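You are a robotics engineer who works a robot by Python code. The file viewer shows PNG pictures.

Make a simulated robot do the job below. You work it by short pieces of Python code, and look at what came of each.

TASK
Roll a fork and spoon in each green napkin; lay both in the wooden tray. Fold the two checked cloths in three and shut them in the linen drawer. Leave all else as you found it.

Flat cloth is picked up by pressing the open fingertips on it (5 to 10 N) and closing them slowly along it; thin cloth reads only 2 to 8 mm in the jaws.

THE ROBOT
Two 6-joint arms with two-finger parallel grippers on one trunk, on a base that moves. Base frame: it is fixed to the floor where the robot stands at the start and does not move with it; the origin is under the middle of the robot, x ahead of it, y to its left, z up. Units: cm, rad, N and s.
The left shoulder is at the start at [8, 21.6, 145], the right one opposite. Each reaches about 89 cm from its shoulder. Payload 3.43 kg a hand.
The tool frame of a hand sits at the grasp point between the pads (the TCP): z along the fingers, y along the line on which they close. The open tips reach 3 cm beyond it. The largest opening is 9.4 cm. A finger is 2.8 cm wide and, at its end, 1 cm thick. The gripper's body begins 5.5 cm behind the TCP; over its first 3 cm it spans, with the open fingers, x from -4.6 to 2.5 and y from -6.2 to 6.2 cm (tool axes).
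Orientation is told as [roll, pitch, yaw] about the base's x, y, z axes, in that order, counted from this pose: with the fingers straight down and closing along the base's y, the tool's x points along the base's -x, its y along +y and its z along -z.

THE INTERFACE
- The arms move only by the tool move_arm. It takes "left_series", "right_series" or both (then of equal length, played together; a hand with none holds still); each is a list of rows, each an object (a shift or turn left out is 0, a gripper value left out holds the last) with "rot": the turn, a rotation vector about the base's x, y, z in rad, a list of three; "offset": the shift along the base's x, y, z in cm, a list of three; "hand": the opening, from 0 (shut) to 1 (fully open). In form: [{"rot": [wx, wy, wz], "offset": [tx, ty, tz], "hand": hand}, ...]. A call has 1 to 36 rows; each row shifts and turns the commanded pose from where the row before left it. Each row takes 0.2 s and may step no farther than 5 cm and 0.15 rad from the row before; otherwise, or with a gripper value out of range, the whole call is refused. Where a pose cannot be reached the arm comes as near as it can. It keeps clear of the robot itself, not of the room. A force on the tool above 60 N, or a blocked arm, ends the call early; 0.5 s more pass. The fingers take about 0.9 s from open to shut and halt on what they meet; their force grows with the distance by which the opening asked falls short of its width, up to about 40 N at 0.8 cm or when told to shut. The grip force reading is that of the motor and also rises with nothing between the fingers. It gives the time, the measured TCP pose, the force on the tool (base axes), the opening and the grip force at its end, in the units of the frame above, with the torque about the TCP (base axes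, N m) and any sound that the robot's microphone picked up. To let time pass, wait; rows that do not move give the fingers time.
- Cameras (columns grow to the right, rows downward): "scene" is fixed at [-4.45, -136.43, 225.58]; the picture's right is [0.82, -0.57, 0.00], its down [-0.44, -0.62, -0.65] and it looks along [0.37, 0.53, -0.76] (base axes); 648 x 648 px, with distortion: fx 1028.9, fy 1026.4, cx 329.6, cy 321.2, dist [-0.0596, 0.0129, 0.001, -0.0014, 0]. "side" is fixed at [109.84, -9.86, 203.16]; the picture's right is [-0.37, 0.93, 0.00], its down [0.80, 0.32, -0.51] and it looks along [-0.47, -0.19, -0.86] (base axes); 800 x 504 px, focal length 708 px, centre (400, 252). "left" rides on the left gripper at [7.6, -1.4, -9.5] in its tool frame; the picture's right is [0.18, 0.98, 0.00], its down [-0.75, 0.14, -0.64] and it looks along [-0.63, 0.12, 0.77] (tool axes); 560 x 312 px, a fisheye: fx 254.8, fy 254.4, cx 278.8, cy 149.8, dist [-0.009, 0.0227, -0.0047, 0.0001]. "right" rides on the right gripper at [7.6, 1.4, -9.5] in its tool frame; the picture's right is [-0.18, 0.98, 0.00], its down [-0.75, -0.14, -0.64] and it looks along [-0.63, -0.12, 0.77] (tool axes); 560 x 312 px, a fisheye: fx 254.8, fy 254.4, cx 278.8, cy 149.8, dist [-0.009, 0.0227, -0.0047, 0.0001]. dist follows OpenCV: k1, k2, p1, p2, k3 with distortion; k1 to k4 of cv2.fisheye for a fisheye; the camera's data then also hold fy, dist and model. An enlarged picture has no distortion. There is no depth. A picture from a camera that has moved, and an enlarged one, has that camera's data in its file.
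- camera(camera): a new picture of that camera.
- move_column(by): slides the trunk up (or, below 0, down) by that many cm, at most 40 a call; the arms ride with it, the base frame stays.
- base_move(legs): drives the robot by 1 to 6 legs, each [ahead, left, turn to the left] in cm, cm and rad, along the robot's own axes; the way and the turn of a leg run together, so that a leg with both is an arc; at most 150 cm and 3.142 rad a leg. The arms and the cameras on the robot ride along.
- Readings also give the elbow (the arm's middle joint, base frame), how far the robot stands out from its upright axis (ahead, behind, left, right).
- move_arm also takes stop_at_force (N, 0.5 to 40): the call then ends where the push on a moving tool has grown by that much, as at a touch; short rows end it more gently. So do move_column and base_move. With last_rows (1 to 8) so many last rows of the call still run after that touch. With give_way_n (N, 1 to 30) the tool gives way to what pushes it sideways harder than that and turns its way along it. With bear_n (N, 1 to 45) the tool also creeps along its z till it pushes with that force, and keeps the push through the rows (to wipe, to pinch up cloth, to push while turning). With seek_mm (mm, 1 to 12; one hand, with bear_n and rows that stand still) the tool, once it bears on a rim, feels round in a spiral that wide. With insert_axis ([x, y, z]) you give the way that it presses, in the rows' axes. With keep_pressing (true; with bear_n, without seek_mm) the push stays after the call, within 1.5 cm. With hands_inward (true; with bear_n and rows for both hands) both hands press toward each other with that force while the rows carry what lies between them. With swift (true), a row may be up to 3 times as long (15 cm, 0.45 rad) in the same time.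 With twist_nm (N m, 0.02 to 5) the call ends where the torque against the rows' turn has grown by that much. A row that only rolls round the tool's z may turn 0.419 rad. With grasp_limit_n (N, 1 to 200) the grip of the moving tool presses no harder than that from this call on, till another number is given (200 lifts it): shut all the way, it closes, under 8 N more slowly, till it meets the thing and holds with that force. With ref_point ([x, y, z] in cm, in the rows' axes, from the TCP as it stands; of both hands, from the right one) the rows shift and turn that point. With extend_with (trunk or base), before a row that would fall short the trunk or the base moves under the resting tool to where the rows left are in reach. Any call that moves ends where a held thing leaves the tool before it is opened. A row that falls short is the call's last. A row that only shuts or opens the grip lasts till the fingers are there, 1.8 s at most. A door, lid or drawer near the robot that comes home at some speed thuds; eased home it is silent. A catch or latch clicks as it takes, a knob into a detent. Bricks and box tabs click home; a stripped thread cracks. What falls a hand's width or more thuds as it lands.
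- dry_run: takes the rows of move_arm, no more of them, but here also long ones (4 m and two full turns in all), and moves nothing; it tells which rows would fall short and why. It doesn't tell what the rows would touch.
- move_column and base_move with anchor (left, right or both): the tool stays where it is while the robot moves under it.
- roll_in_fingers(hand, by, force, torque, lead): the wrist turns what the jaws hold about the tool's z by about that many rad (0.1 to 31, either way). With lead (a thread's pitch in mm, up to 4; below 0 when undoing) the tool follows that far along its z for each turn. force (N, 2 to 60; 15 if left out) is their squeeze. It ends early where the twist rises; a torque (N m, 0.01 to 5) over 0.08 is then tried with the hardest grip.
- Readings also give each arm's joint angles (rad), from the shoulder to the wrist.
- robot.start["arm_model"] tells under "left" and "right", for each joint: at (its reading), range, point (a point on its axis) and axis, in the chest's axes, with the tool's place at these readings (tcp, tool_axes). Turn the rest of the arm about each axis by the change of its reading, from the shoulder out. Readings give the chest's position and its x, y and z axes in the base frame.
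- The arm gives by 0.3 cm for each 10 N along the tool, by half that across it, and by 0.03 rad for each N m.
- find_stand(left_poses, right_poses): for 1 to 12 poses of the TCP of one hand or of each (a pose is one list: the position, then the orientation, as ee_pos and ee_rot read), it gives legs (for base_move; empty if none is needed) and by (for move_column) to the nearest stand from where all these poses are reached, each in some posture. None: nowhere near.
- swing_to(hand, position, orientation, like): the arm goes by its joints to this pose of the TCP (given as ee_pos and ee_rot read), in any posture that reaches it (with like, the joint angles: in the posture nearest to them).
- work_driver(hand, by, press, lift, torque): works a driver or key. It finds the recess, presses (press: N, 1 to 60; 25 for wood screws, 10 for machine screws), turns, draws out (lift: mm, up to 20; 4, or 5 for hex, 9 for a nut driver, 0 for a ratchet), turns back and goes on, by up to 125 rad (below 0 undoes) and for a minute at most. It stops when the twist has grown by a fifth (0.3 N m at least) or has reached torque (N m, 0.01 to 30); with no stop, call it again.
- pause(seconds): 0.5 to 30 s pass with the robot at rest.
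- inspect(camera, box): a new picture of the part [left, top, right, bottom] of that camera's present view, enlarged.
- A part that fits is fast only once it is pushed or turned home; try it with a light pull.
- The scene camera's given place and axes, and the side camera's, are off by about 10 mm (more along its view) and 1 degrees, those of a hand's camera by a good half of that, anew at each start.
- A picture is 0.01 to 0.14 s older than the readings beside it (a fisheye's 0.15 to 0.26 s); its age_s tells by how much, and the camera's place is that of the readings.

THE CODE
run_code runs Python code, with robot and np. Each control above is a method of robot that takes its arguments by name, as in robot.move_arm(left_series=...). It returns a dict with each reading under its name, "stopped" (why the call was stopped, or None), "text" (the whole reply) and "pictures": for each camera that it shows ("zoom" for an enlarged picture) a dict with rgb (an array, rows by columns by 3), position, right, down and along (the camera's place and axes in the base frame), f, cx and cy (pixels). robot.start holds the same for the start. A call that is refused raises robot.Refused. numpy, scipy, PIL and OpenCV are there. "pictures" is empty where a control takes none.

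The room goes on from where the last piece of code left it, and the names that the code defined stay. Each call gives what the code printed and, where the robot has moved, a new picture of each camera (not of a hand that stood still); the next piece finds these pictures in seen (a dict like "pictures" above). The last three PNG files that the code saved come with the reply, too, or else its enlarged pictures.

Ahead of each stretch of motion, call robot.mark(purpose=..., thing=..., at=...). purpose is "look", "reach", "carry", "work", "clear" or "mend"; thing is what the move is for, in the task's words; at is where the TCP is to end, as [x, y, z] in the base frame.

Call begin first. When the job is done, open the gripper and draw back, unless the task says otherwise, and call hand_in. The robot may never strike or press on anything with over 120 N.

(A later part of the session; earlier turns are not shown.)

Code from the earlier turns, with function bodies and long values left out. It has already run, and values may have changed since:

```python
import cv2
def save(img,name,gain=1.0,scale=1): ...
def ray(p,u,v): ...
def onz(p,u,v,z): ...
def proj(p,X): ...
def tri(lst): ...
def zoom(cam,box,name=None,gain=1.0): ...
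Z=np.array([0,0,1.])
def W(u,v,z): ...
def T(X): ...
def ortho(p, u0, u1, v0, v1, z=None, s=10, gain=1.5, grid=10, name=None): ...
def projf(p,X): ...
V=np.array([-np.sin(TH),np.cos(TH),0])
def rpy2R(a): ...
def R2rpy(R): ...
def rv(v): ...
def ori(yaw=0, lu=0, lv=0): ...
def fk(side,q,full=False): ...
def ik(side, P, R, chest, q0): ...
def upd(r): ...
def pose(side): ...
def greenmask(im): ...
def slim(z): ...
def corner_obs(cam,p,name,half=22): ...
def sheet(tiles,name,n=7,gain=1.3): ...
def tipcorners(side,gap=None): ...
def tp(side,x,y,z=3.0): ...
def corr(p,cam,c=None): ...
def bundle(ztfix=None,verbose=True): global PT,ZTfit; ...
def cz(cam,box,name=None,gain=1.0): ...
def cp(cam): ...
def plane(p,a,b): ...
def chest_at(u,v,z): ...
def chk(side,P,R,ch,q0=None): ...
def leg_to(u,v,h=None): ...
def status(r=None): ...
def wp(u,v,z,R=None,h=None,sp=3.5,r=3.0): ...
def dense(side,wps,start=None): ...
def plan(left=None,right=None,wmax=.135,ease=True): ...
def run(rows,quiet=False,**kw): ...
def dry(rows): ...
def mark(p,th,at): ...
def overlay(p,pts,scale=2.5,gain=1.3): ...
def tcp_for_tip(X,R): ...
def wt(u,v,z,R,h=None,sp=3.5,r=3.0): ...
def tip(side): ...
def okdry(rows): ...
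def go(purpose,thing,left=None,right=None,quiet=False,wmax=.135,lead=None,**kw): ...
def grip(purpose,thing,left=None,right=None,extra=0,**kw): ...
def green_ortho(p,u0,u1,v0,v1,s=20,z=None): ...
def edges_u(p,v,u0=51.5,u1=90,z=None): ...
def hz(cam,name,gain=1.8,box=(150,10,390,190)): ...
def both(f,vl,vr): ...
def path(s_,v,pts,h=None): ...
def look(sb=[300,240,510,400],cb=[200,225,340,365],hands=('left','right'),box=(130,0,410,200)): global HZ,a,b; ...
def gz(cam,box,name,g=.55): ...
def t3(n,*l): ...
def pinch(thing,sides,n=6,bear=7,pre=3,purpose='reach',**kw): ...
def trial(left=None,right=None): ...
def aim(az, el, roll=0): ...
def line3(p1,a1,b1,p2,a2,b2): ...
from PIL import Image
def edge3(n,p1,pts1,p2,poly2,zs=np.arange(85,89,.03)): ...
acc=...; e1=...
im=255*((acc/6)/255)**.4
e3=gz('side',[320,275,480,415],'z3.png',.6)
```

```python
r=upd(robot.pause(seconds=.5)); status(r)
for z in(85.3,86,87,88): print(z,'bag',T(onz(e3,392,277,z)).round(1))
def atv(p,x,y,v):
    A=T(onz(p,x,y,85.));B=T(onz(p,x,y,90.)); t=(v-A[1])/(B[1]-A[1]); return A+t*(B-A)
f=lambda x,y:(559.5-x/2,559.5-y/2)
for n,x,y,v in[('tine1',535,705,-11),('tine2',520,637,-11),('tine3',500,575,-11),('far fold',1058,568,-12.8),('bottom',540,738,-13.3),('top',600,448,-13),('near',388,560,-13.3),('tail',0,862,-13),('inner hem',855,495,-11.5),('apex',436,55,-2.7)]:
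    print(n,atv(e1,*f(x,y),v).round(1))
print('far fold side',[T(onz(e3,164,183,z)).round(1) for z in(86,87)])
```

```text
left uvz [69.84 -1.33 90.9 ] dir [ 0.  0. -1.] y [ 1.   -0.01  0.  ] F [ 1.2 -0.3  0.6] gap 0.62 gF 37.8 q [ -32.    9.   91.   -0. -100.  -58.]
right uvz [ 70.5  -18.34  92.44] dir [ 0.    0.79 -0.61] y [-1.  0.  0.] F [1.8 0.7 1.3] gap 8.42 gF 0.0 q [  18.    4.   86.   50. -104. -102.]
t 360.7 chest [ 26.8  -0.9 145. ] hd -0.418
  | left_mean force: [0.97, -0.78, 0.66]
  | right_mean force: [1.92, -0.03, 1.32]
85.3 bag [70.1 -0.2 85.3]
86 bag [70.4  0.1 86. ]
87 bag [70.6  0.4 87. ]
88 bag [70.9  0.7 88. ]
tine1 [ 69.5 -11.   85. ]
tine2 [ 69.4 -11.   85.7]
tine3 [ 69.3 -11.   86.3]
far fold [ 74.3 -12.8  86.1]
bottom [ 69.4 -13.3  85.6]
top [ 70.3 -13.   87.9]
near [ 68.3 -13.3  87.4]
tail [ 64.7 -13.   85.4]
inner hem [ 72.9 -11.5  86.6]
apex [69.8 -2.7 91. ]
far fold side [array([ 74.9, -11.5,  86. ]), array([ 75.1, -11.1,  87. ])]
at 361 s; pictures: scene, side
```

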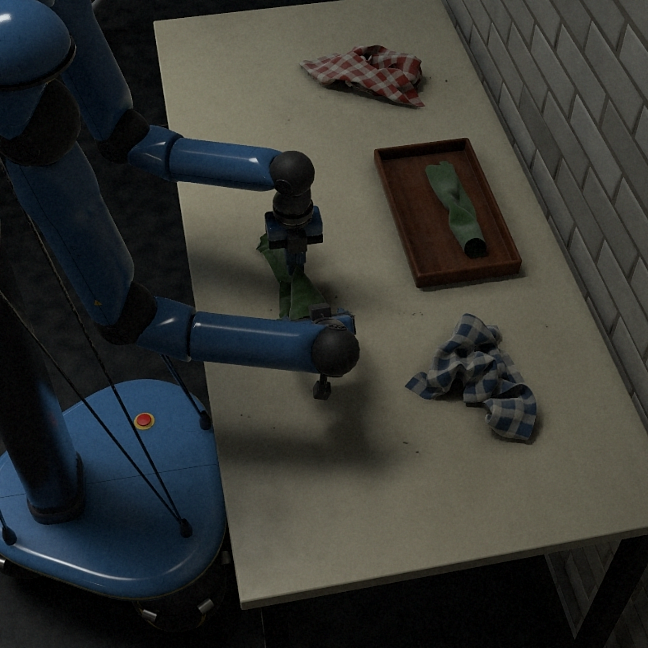

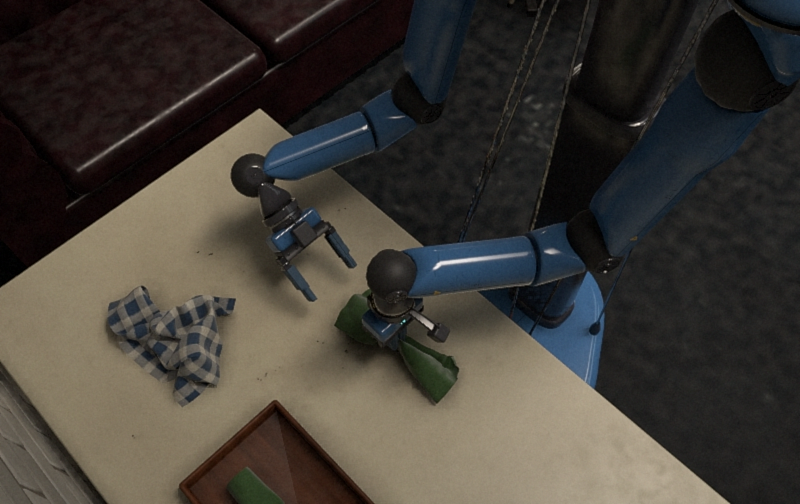

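```python
acc=None;N=5
for i in range(N):
    e1=cz('right',[250,40,320,90],None); acc=e1['rgb'].astype(float) if acc is None else acc+e1['rgb']
im=cv2.GaussianBlur(acc/N,(0,0),1.6)
im=255*np.clip(im/45,0,1)**.7
Image.fromarray(im[::-1,::-1].astype(np.uint8)).resize((1000,1000)).save('z1.png')
```

```text
at 365 s; pictures: z1.png
```

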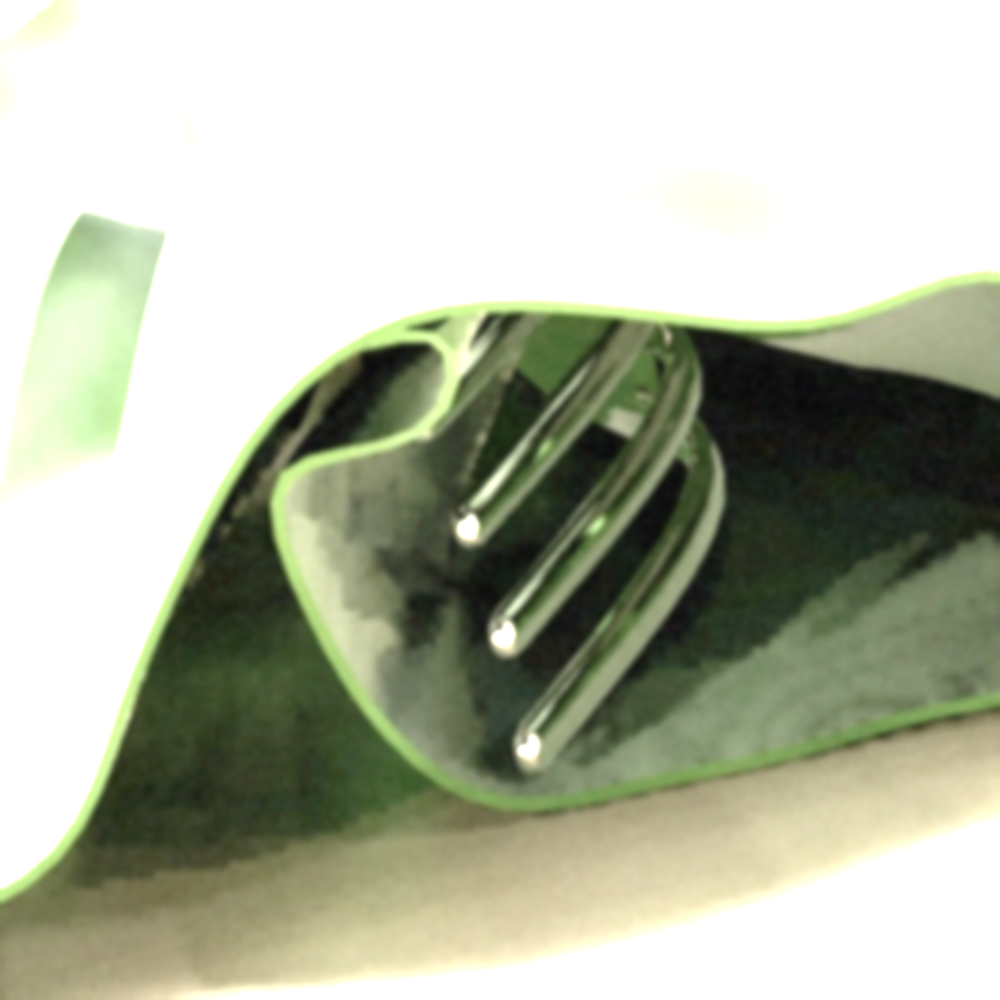

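```python
Rg=ori(90,0,45)
Rt=[wt(70.6,-12.6,89.1,Rg,h=1,sp=1.5,r=1),wt(70.6,-10.0,86.55,Rg,h=1,sp=1.2)]
print(T(Rt[-1]['P']+Rg@np.array([7.6,1.4,-9.5])).round(1),trial(None,Rt))
r=go('mend','green napkin',right=Rt)
e1=cz('right',[150,0,390,170],None); save((255*(e1['rgb']/255)**.5)[::-1,::-1],'z1.png',1.6)
e3=gz('side',[300,255,480,415],'z3.png',.6)
```

```text
[ 69.2 -24.2  90. ] (7, 'every row is in reach')
left uvz [69.84 -1.33 90.9 ] dir [ 0.  0. -1.] y [ 1.   -0.01  0.  ] F [ 1.4 -0.4  0.7] gap 0.62 gF 38.1 q [ -32.    9.   91.   -0. -100.  -58.]
right uvz [ 70.58 -12.12  88.65] dir [-0.    0.71 -0.71] y [-1.  0.  0.] F [ 3.2 -0.9  4.7] gap 9.32 gF 0.0 q [  6.   1.  85.  45. -92. -97.]
t 370.3 chest [ 26.8  -0.9 145. ] hd -0.418
  | right joints allow a turn about the tool's z of: [4.712, -1.222]
at 371 s; pictures: scene, right, side, z1.png, z3.png
```

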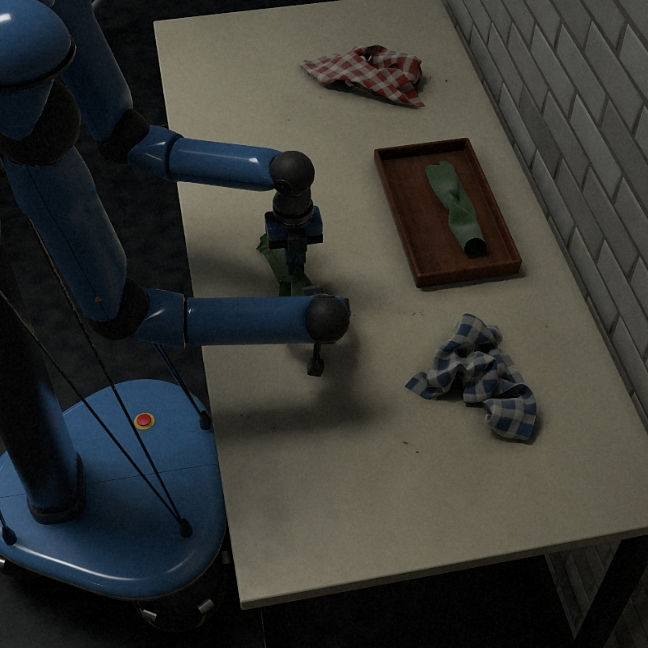

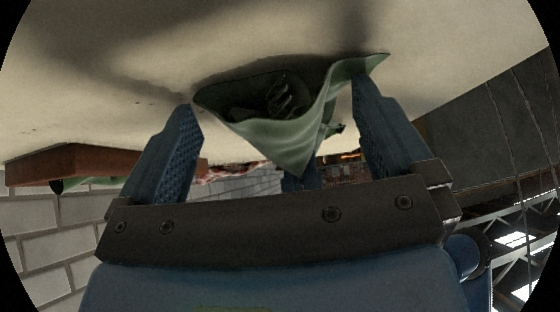

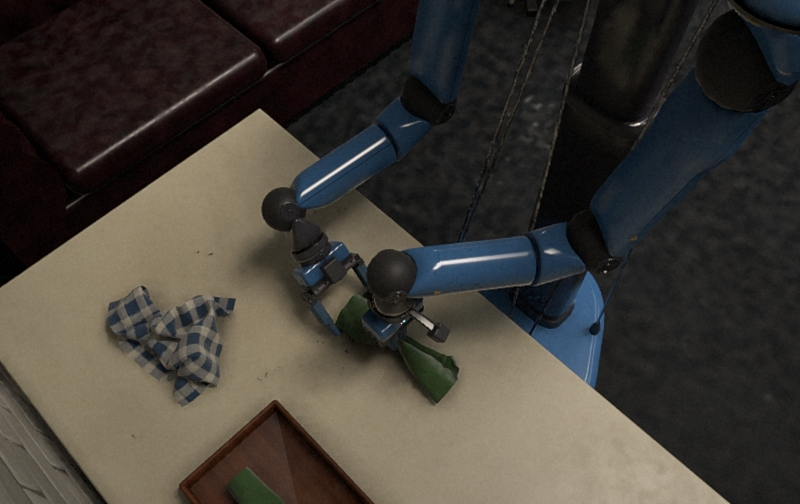

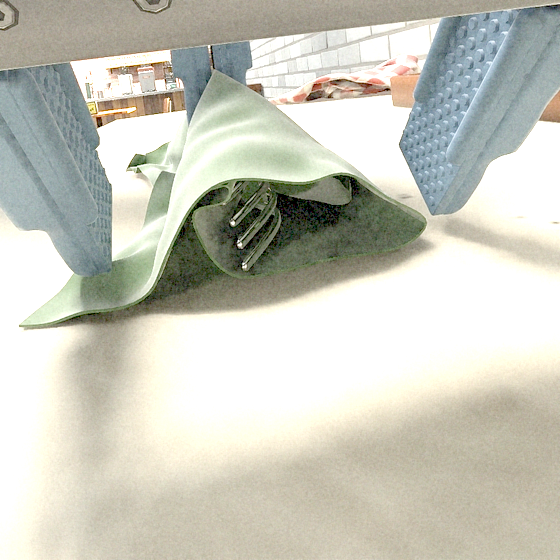

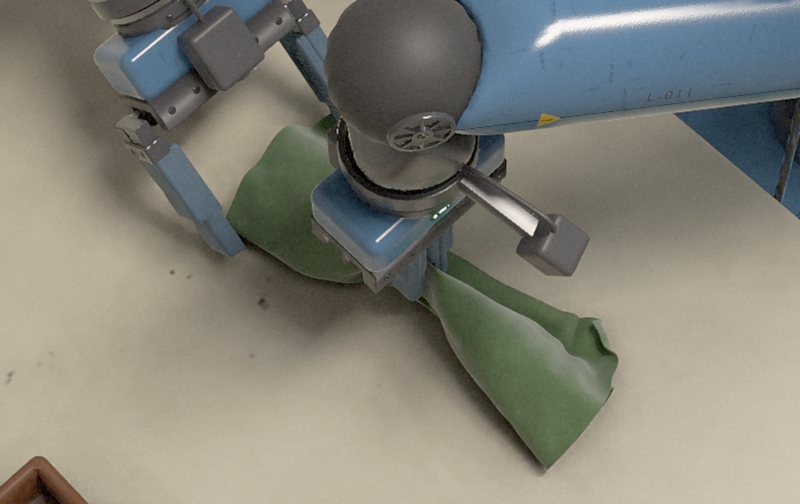

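```python
acc=None;N=4
for i in range(N):
    e1=cz('right',[205,50,325,130],None); acc=e1['rgb'].astype(float) if acc is None else acc+e1['rgb']
im=cv2.GaussianBlur(acc/N,(0,0),1.2)
im=255*np.clip(im/60,0,1)**.65
Image.fromarray(im[::-1,::-1].astype(np.uint8)).resize((1000,1000)).save('z1.png')
```

```text
at 375 s; pictures: z1.png
```

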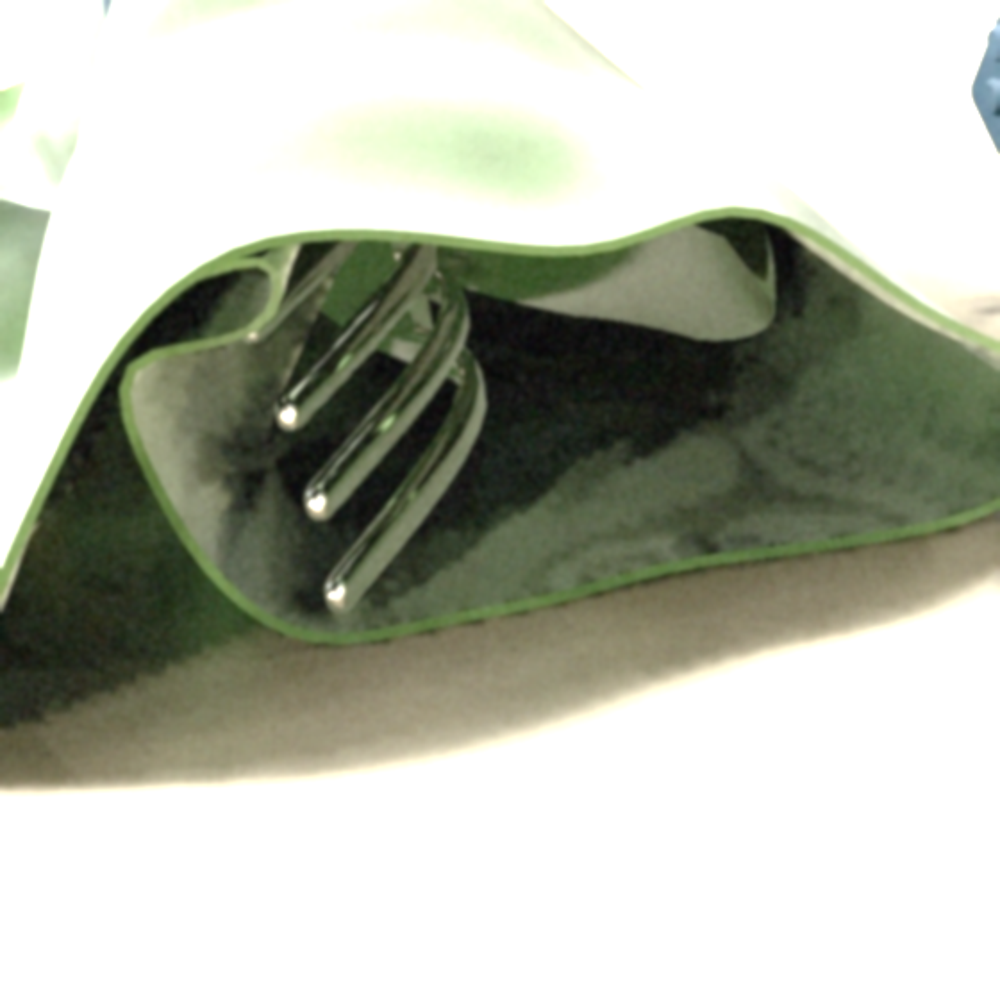

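```python
g=lambda x,y:(559.5-x*.56,559.5-y*.56)
C2=T(np.array(e1['position'])); print(C2.round(1))
for n,x,y in[('tine1',337,595),('tine3',288,415),('bottom',340,640),('top',500,245),('shadow',300,775)]:
    print(n,[atv(e1,*g(x,y),v).round(2) for v in(-13.5,-12.5,-11.5)])
R1=ori(90,0,52); C1=T(tcp_for_tip(W(70.5,-16,90.6),R1)+R1@np.array([7.6,1.4,-9.5])); print(C1.round(1))
for n,P in[('tine1',(69.5,-11,85.0)),('tine3',(69.3,-11,86.3)),('bottom',(69.4,-13.3,85.6))]:
    P=np.array(P); print(n,[(C1+(P-C1)*(v-C1[1])/(P[1]-C1[1])).round(2) for v in(-13.5,-12.5,-11.5)])
e2=gz('left',[170,0,390,215],'z2.png',.55)
```

```text
[ 68.7 -24.1  90.3]
tine1 [array([ 69.37, -13.5 ,  86.01]), array([ 69.43, -12.5 ,  85.61]), array([ 69.49, -11.5 ,  85.21])]
tine3 [array([ 69.24, -13.5 ,  87.07]), array([ 69.29, -12.5 ,  86.77]), array([ 69.33, -11.5 ,  86.47])]
bottom [array([ 69.36, -13.5 ,  85.75]), array([ 69.41, -12.5 ,  85.32]), array([ 69.47, -11.5 ,  84.9 ])]
top [array([ 70.54, -13.5 ,  87.83]), array([ 70.71, -12.5 ,  87.6 ]), array([ 70.88, -11.5 ,  87.37])]
shadow [array([ 69.03, -13.5 ,  85.02]), array([ 69.06, -12.5 ,  84.52]), array([ 69.09, -11.5 ,  84.03])]
[ 69.1 -30.5  92.3]
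tine1 [array([ 69.45, -13.5 ,  85.94]), array([ 69.47, -12.5 ,  85.56]), array([ 69.49, -11.5 ,  85.19])]
tine3 [array([ 69.27, -13.5 ,  87.07]), array([ 69.28, -12.5 ,  86.76]), array([ 69.29, -11.5 ,  86.45])]
bottom [array([ 69.4 , -13.5 ,  85.68]), array([ 69.41, -12.5 ,  85.29]), array([ 69.43, -11.5 ,  84.9 ])]
at 378 s; pictures: z2.png
```

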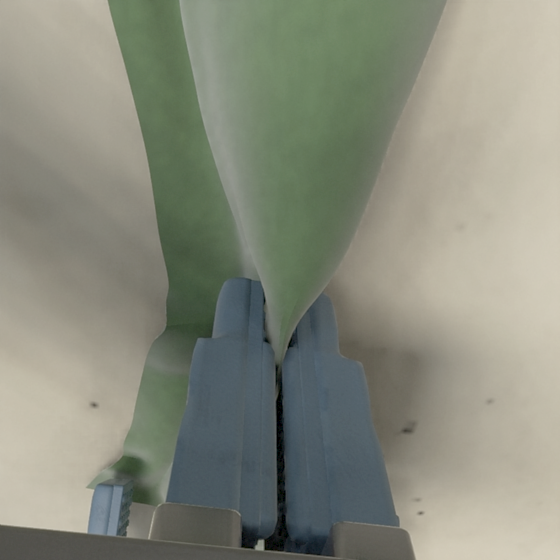

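```python
r=go('mend','green napkin',right=[wt(70.2,-10.0,86.5,Rg,h=.72,sp=.3),wt(69.9,-10.0,86.5,Rg,h=.45,sp=.3)],quiet=True,grasp_limit_n=14)
e1=cz('right',[150,0,390,170],None); save((255*(e1['rgb']/255)**.5)[::-1,::-1],'z2.png',1.6)
r=run({'right':[dict(hand=h_) for h_ in(.33,.22,.11,0)]+[dict(),dict(),dict()]},grasp_limit_n=14)
e1=cz('right',[150,0,390,170],None); save((255*(e1['rgb']/255)**.5)[::-1,::-1],'z1.png',1.6)
e3=gz('side',[300,255,480,415],'z3.png',.6)
```

```text
left uvz [69.79 -1.34 90.91] dir [-0.  0. -1.] y [ 1.   -0.01 -0.  ] F [-1.  -1.1  0.9] gap 0.62 gF 37.7 q [ -32.    9.   91.   -0. -100.  -58.]
right uvz [ 69.97 -12.09  88.65] dir [ 0.01  0.7  -0.71] y [-1.    0.01 -0.  ] F [ 4.7 -0.1  1.8] gap 0.67 gF 27.7 q [  6.   0.  87.  44. -92. -97.]
t 387.8 chest [ 26.8  -0.9 145. ] hd -0.418
  | left_mean force: [0.65, -0.7, 0.82]
  | right_mean force: [2.5, -0.48, 1.29]
  | right joints allow a turn about the tool's z of: [4.712, -1.222]
at 388 s; pictures: scene, right, side, z2.png, z1.png, z3.png
```

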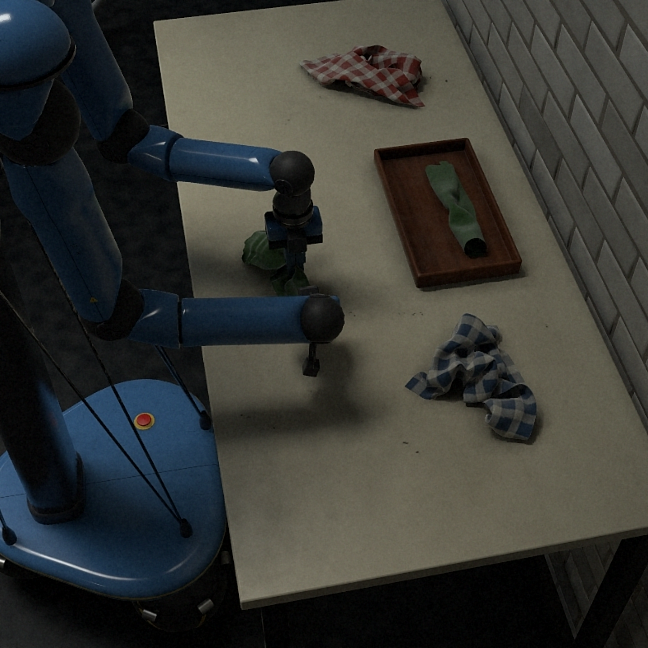

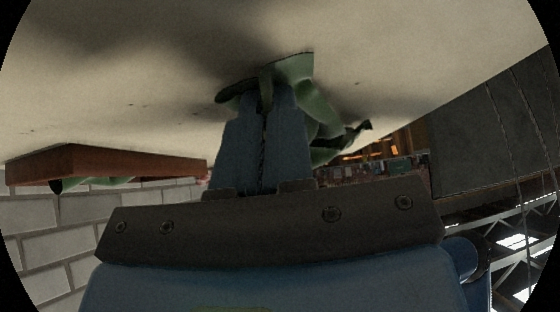

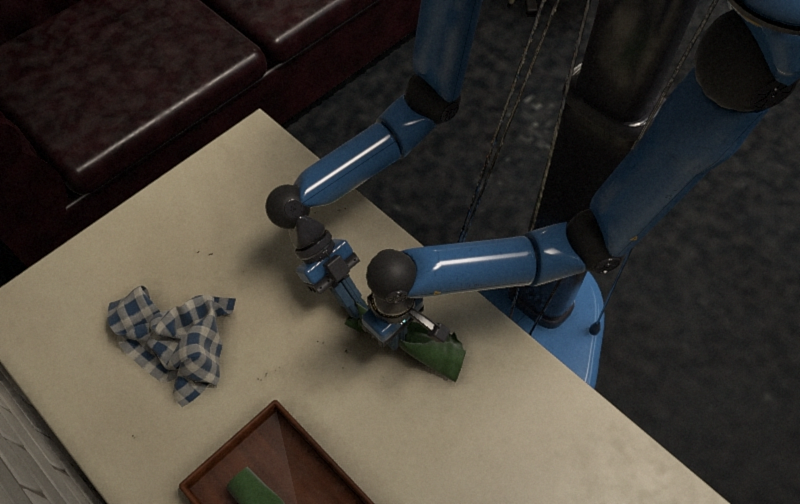

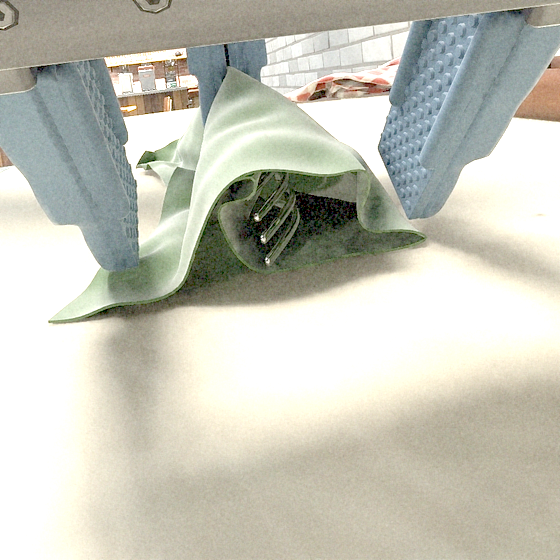

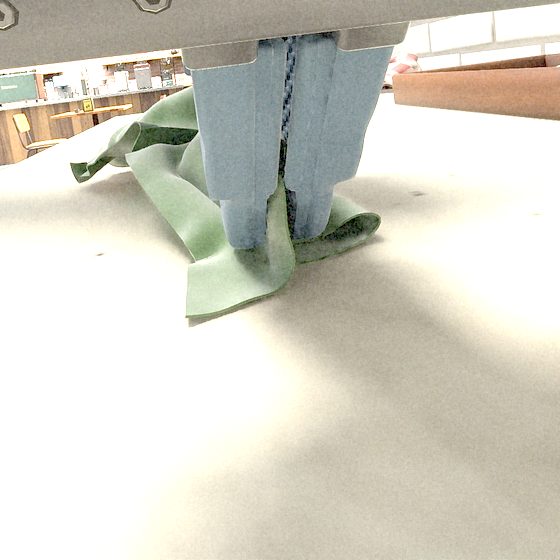

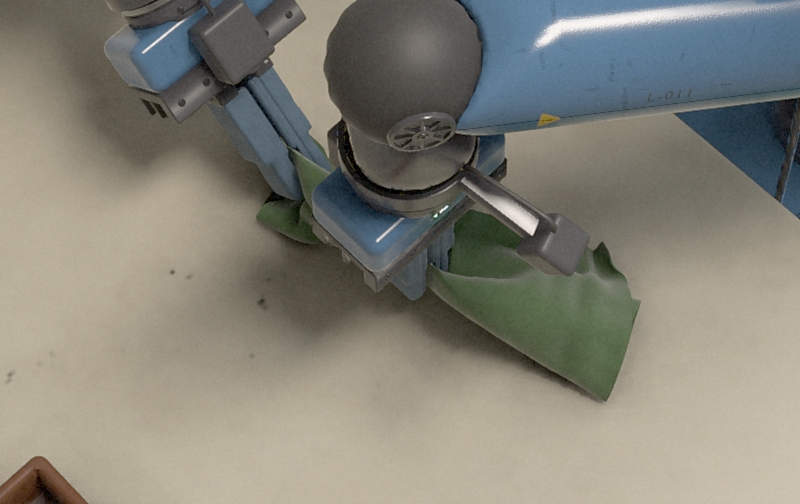

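```python
pl=cp('left'); save(255*(pl['rgb']/255)**.6,'z1.png',2)
e2=gz('scene',[232,215,332,305],'z2.png',.5)
e3=gz('side',[335,300,480,395],'z3.png',.6)
```

```text
at 388 s; pictures: z1.png, z2.png, z3.png
```

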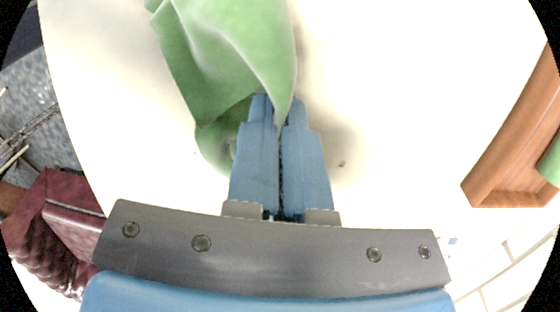

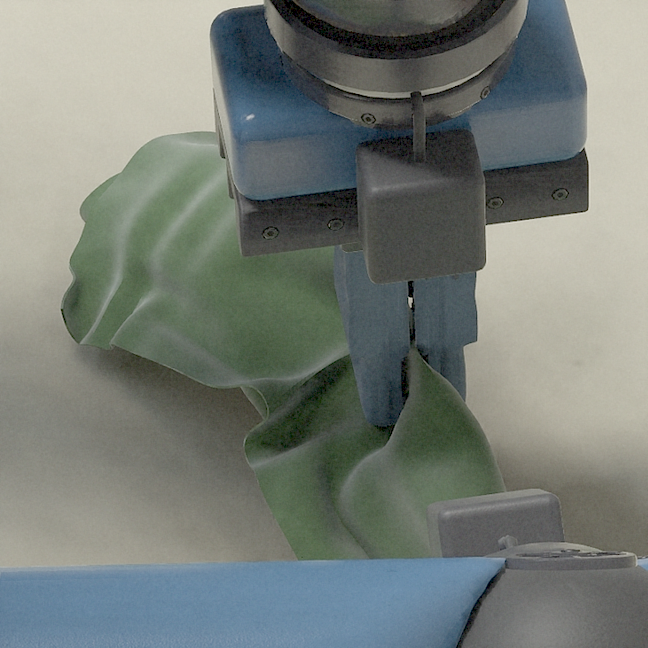

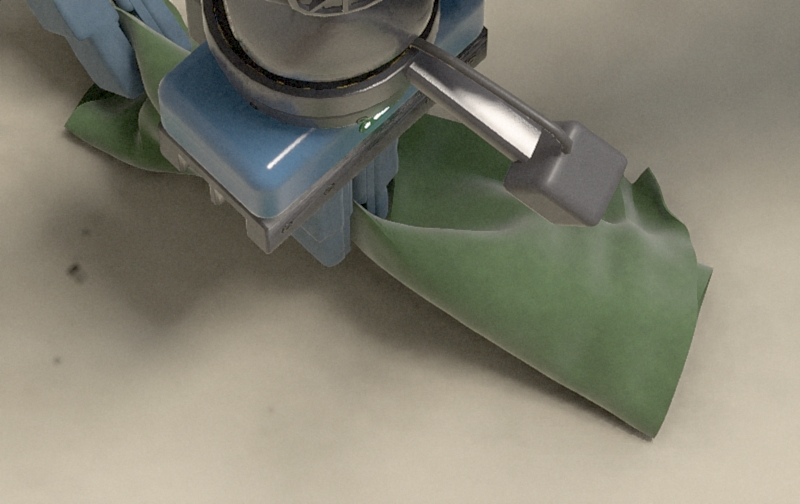

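```python
Rg2=rv(Z*np.radians(-14))@ori(90,0,38)
L=[wt(69.8,-1.3,88.2,ori(-90),sp=.6,r=.2),wt(69.8,-1.3,90.5,ori(-90),sp=.7)]
Rt=[wt(69.6,-10.1,87.6,Rg2,sp=.6,r=.2),wt(69.6,-10.2,90.6,Rg2,sp=.7)]
print(trial(L,Rt))
r=go('mend','green napkin',left=L,right=Rt,wmax=.06)
e1=cz('right',[150,0,390,170],None); save((255*(e1['rgb']/255)**.5)[::-1,::-1],'z1.png',1.0)
e2=gz('scene',[232,205,342,315],'z2.png',.5)
e3=gz('side',[300,255,480,415],'z3.png',.6)
```

```text
(8, 'every row is in reach')
left uvz [69.85 -1.24 93.49] dir [-0.  0. -1.] y [ 1.  0. -0.] F [ 0.5  0.  -0.4] gap 0.62 gF 38.0 q [ -32.    9.   95.   -0. -104.  -58.]
right uvz [ 69.07 -12.    92.93] dir [ 0.15  0.6  -0.79] y [-0.97  0.24 -0.  ] F [ 2.6 -0.2  0.3] gap 0.62 gF 26.1 q [  3.  -7. 104.  37. -89. -77.]
t 390.3 chest [ 26.8  -0.9 145. ] hd -0.418
  | left joints allow a turn about the tool's z of: [1.92, -4.014]
  | right joints allow a turn about the tool's z of: [4.363, -1.571]
at 392 s; pictures: scene, right, left, side, z1.png, z2.png, z3.png
```

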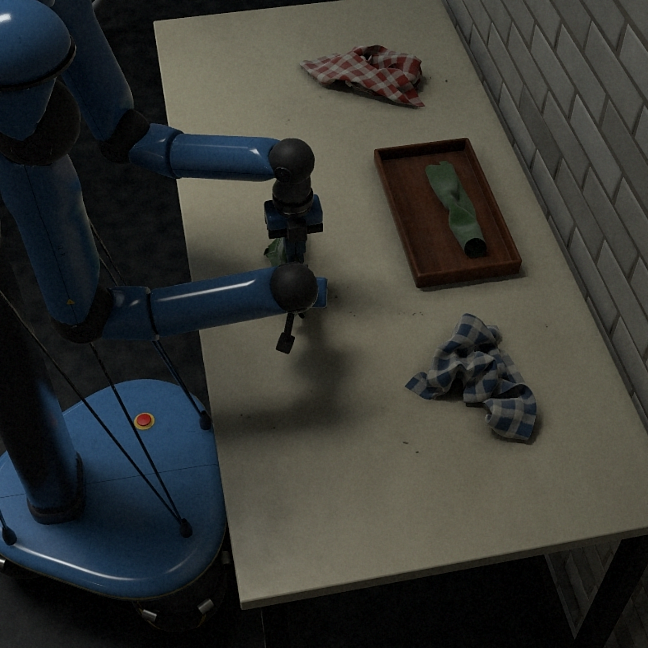

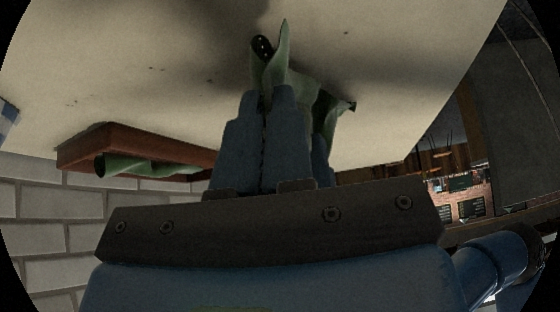

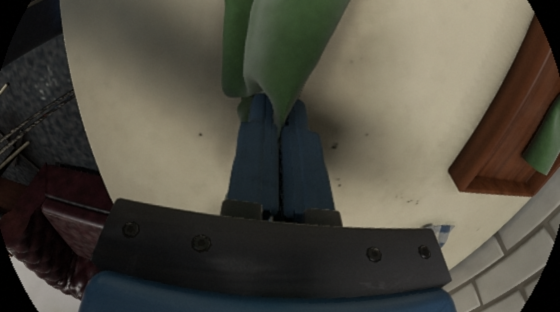

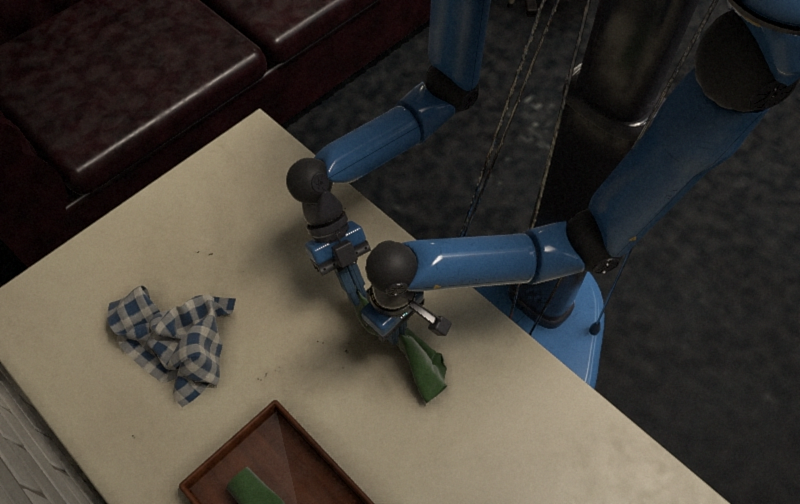

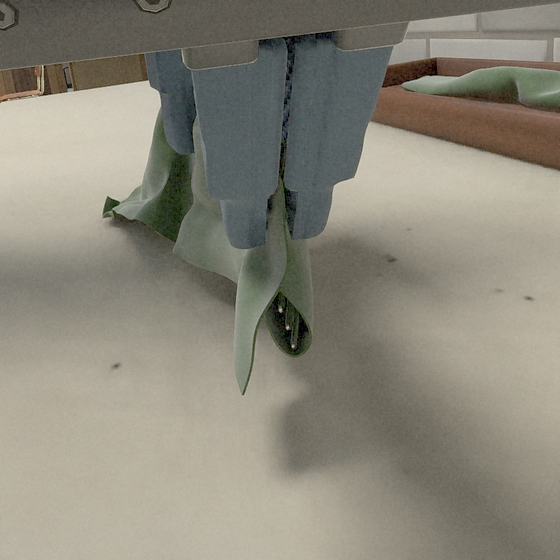

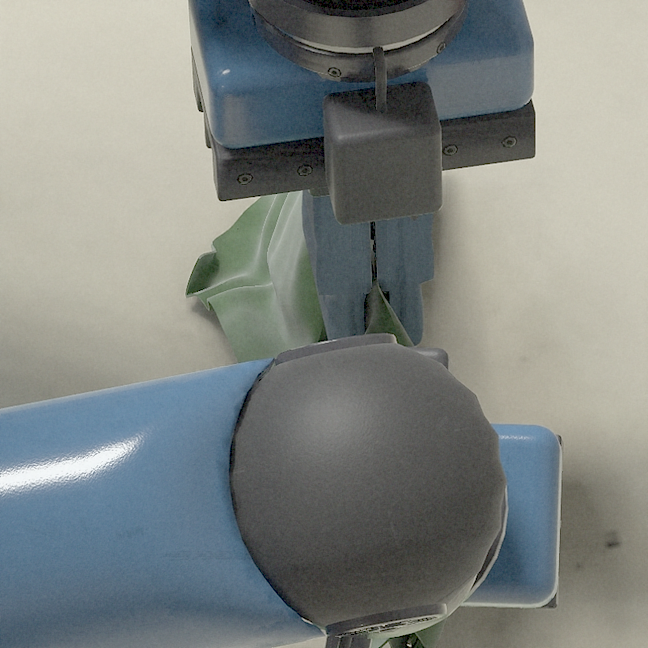

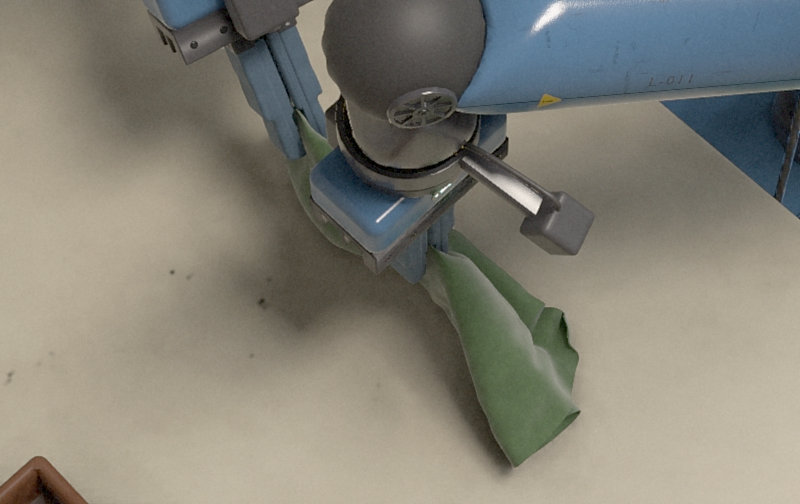

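```python
L=[wt(70.3,-1.3,93.6,ori(-90,4),sp=.7)]
Rt=[wt(70.1,-10.2,93.1,rv(-V*np.radians(4))@Rg2,sp=.7)]
print(trial(L,Rt))
r=go('carry','green napkin',left=L,right=Rt,lead='left')
e1=cz('right',[190,0,370,150],None); save((255*(e1['rgb']/255)**.5)[::-1,::-1],'z1.png',1.0)
e2=gz('scene',[232,205,342,315],'z2.png',.5)
e3=gz('side',[300,255,480,415],'z3.png',.6)
```

```text
(6, 'every row is in reach')
left uvz [70.05 -1.3  96.56] dir [ 0.07 -0.   -1.  ] y [1.   0.   0.07] F [ 1.8 -0.5 -2.3] gap 0.62 gF 38.0 q [ -33.    9.  101.   -2. -106.  -58.]
right uvz [ 69.47 -12.    95.45] dir [ 0.2   0.6  -0.77] y [-0.97  0.25 -0.07] F [ 0.1  2.5 -0.4] gap 0.62 gF 26.3 q [  3.  -8. 109.  37. -89. -77.]
t 397.3 chest [ 26.8  -0.9 145. ] hd -0.418
  | left joints allow a turn about the tool's z of: [1.92, -4.014]
  | right joints allow a turn about the tool's z of: [4.189, -1.571]
at 398 s; pictures: scene, right, left, side, z1.png, z2.png, z3.png
```

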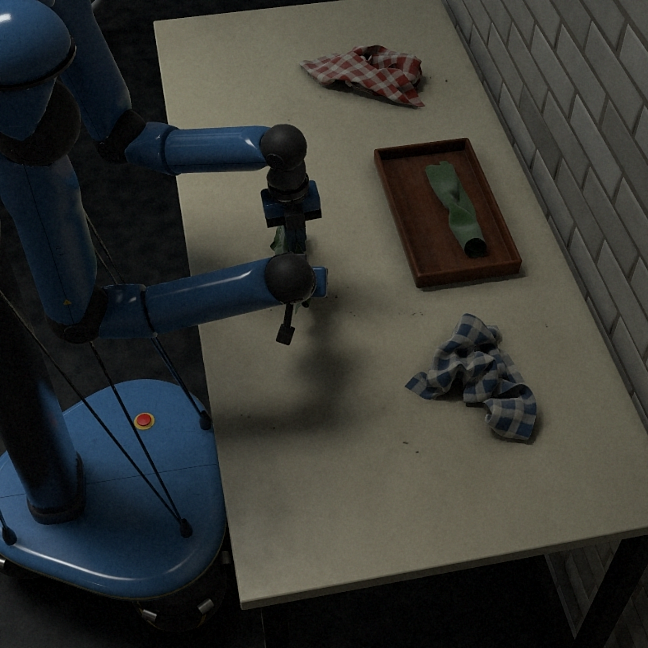

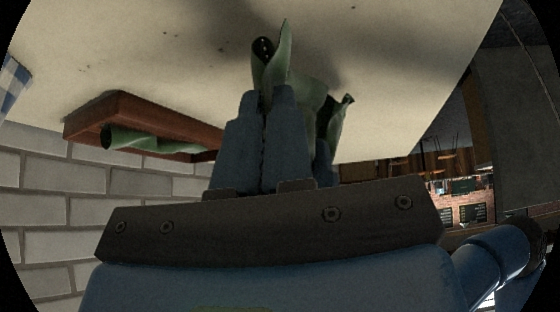

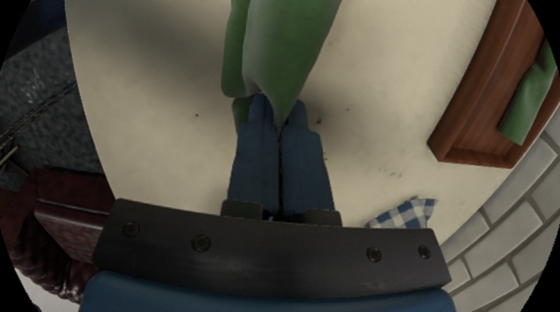

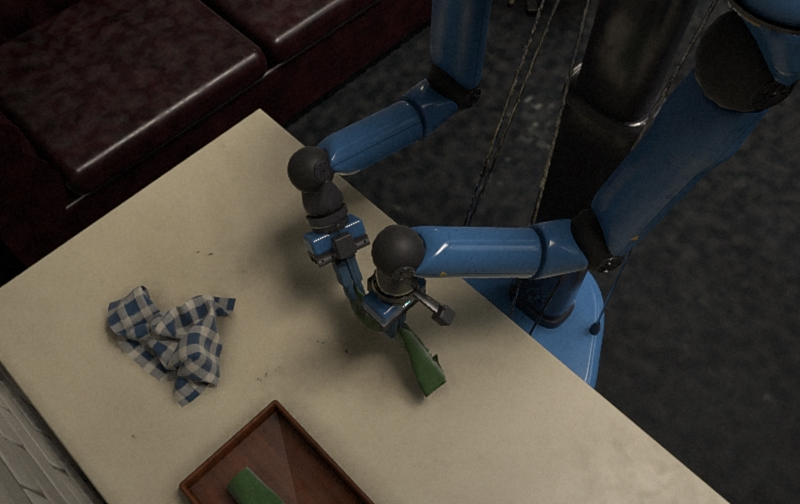

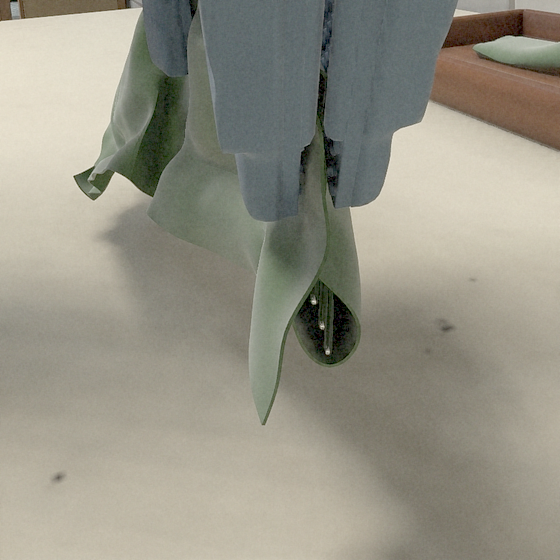

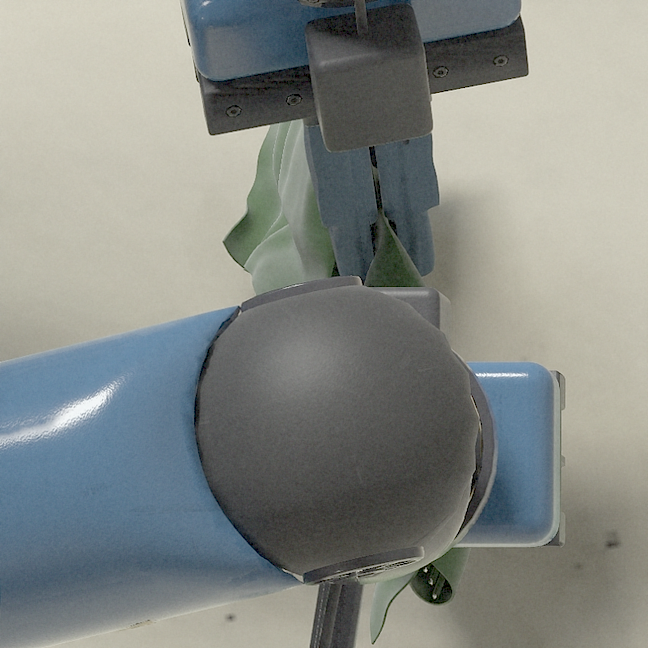

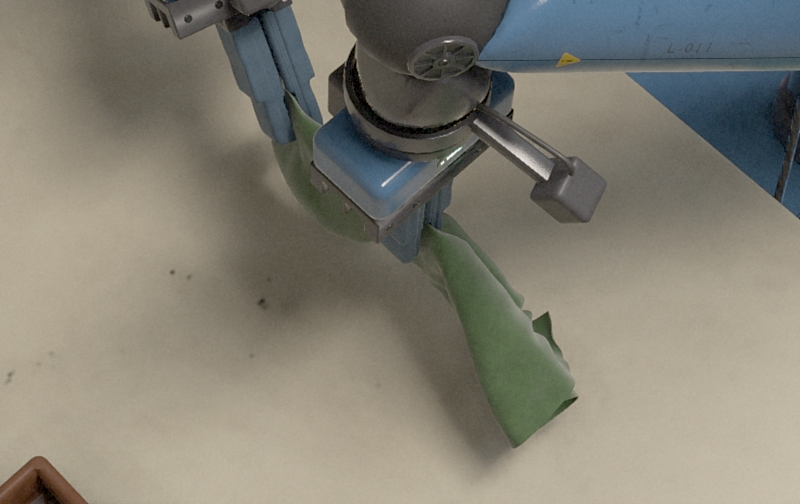

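```python
k=lambda x,y:(559-x,559-y)
t3('tail head corner',(e1,*k(263,425)),(e2,373,643))
t3('sling bottom head',(e1,*k(330,365)),(e2,437,603))
t3('tine',(e1,*k(328,351)),(e2,436,592))
t3('tail handle corner',(e1,*k(74,177)),(e2,223,243),(e3,548,312))
for z in(87,88,89,90,91): print(z,'handle far',T(onz(e3,515,447,z)).round(1),'near',T(onz(e3,577,398,z)).round(1),'bowl',T(onz(e3,325,228,z)).round(1))
pl=cp('left'); t3('tail mid',(e1,*k(148,212)),(pl,223,90))
ps=cp('scene'); im=ortho(ps,85,115,-20,35,z=86.5,s=16,gain=2,grid=5,name='o.png')
```

```text
tail head corner [ 67.8 -13.4  89.6] [0.0, 0.0]
sling bottom head [ 70.1 -11.4  88.7] [0.02, 0.02]
tine [ 70.1 -11.2  88.9] [0.01, 0.01]
tail handle corner [66.2  5.6 87.7] [0.07, 0.05, 0.07]
87 handle far [72.9  9.5 87. ] near [68.6 10.  87. ] bowl [71.3 -6.9 87. ]
88 handle far [73.2  9.7 88. ] near [68.9 10.2 88. ] bowl [71.6 -6.6 88. ]
89 handle far [73.5 10.  89. ] near [69.2 10.4 89. ] bowl [71.9 -6.2 89. ]
90 handle far [73.7 10.2 90. ] near [69.5 10.6 90. ] bowl [72.2 -5.8 90. ]
91 handle far [74.  10.4 91. ] near [69.8 10.8 91. ] bowl [72.4 -5.5 91. ]
tail mid [67.4 -2.5 89.1] [0.48, 0.48]
at 398 s; pictures: o.png
```

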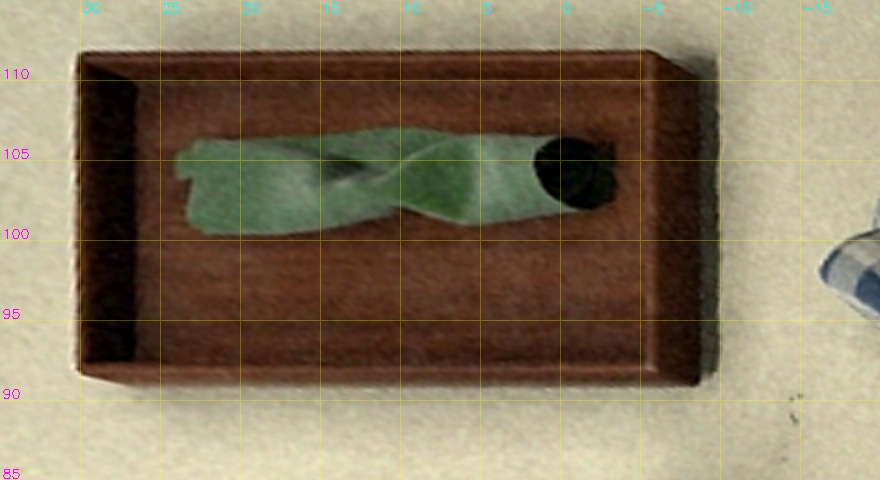

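```python
def two(u,dv,z,lean,sp,r=1.5,yaw=0,du=.3):
    return wt(u-du,-1.3+dv,z,ori(-90,lean),sp=sp,r=r), wt(u+du,-10.2+dv,z-.4,rv(-V*np.radians(lean))@rv(Z*np.radians(yaw))@ori(90,0,38),sp=sp,r=r)
P1=[two(73,1,96,10,1.2,yaw=-10,du=0),two(90,10,96.3,22,2.0,yaw=-3,du=.1),two(98.6,12,95.3,24,1.4,yaw=0)]
P2=[two(98.7,12,91,24,.9),two(97.6,12,89.6,24,.8),two(96,12,88.4,24,.8),two(95.2,12,87.8,22,.6)]
L=[p[0] for p in P1+P2];Rt=[p[1] for p in P1+P2]
print(trial(L,Rt))
```

```text
(31, 'every row is in reach')
at 398 s; pictures: scene, side
```

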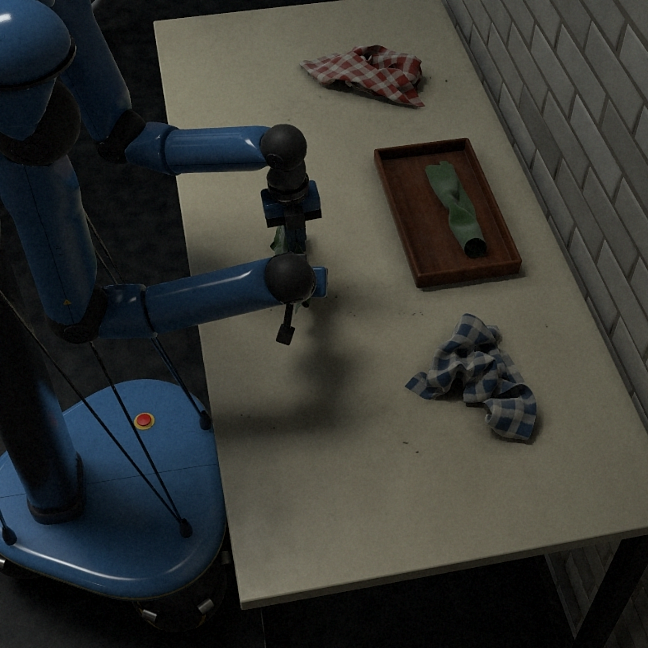

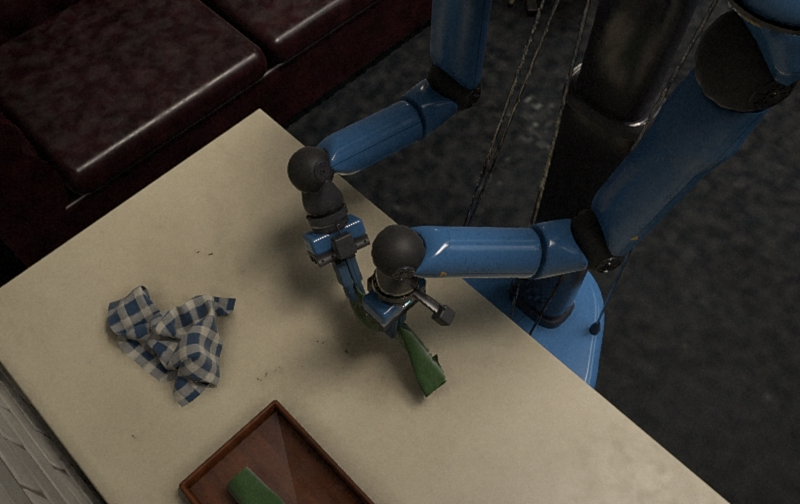

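```python
r=go('carry','green napkin',left=[p[0] for p in P1],right=[p[1] for p in P1],lead='left')
e1=cz('right',[170,0,390,170],None); save((255*(e1['rgb']/255)**.5)[::-1,::-1],'z1.png',1.0)
e2=gz('scene',[365,130,505,290],'z2.png',.5)
e3=gz('side',[170,370,390,504],'z3.png',.6)
```

```text
left uvz [97.12 10.78 98.03] dir [ 0.41 -0.   -0.91] y [ 0.91 -0.01  0.41] F [-0.3 -0.7 -1. ] gap 0.62 gF 37.9 q [-10.  33.  64.  -4. -73. -80.]
right uvz [ 9.797e+01 -8.000e-02  9.702e+01] dir [ 0.32  0.62 -0.72] y [-0.91  0.   -0.41] F [1.5 0.8 2. ] gap 0.62 gF 26.8 q [ -10.   41.   41.   40.  -59. -103.]
t 402.4 chest [ 26.9  -0.9 145. ] hd -0.418
  | left joints allow a turn about the tool's z of: [1.571, -4.363]
  | right joints allow a turn about the tool's z of: [4.712, -1.222]
at 403 s; pictures: scene, right, left, side, z1.png, z2.png, z3.png
```

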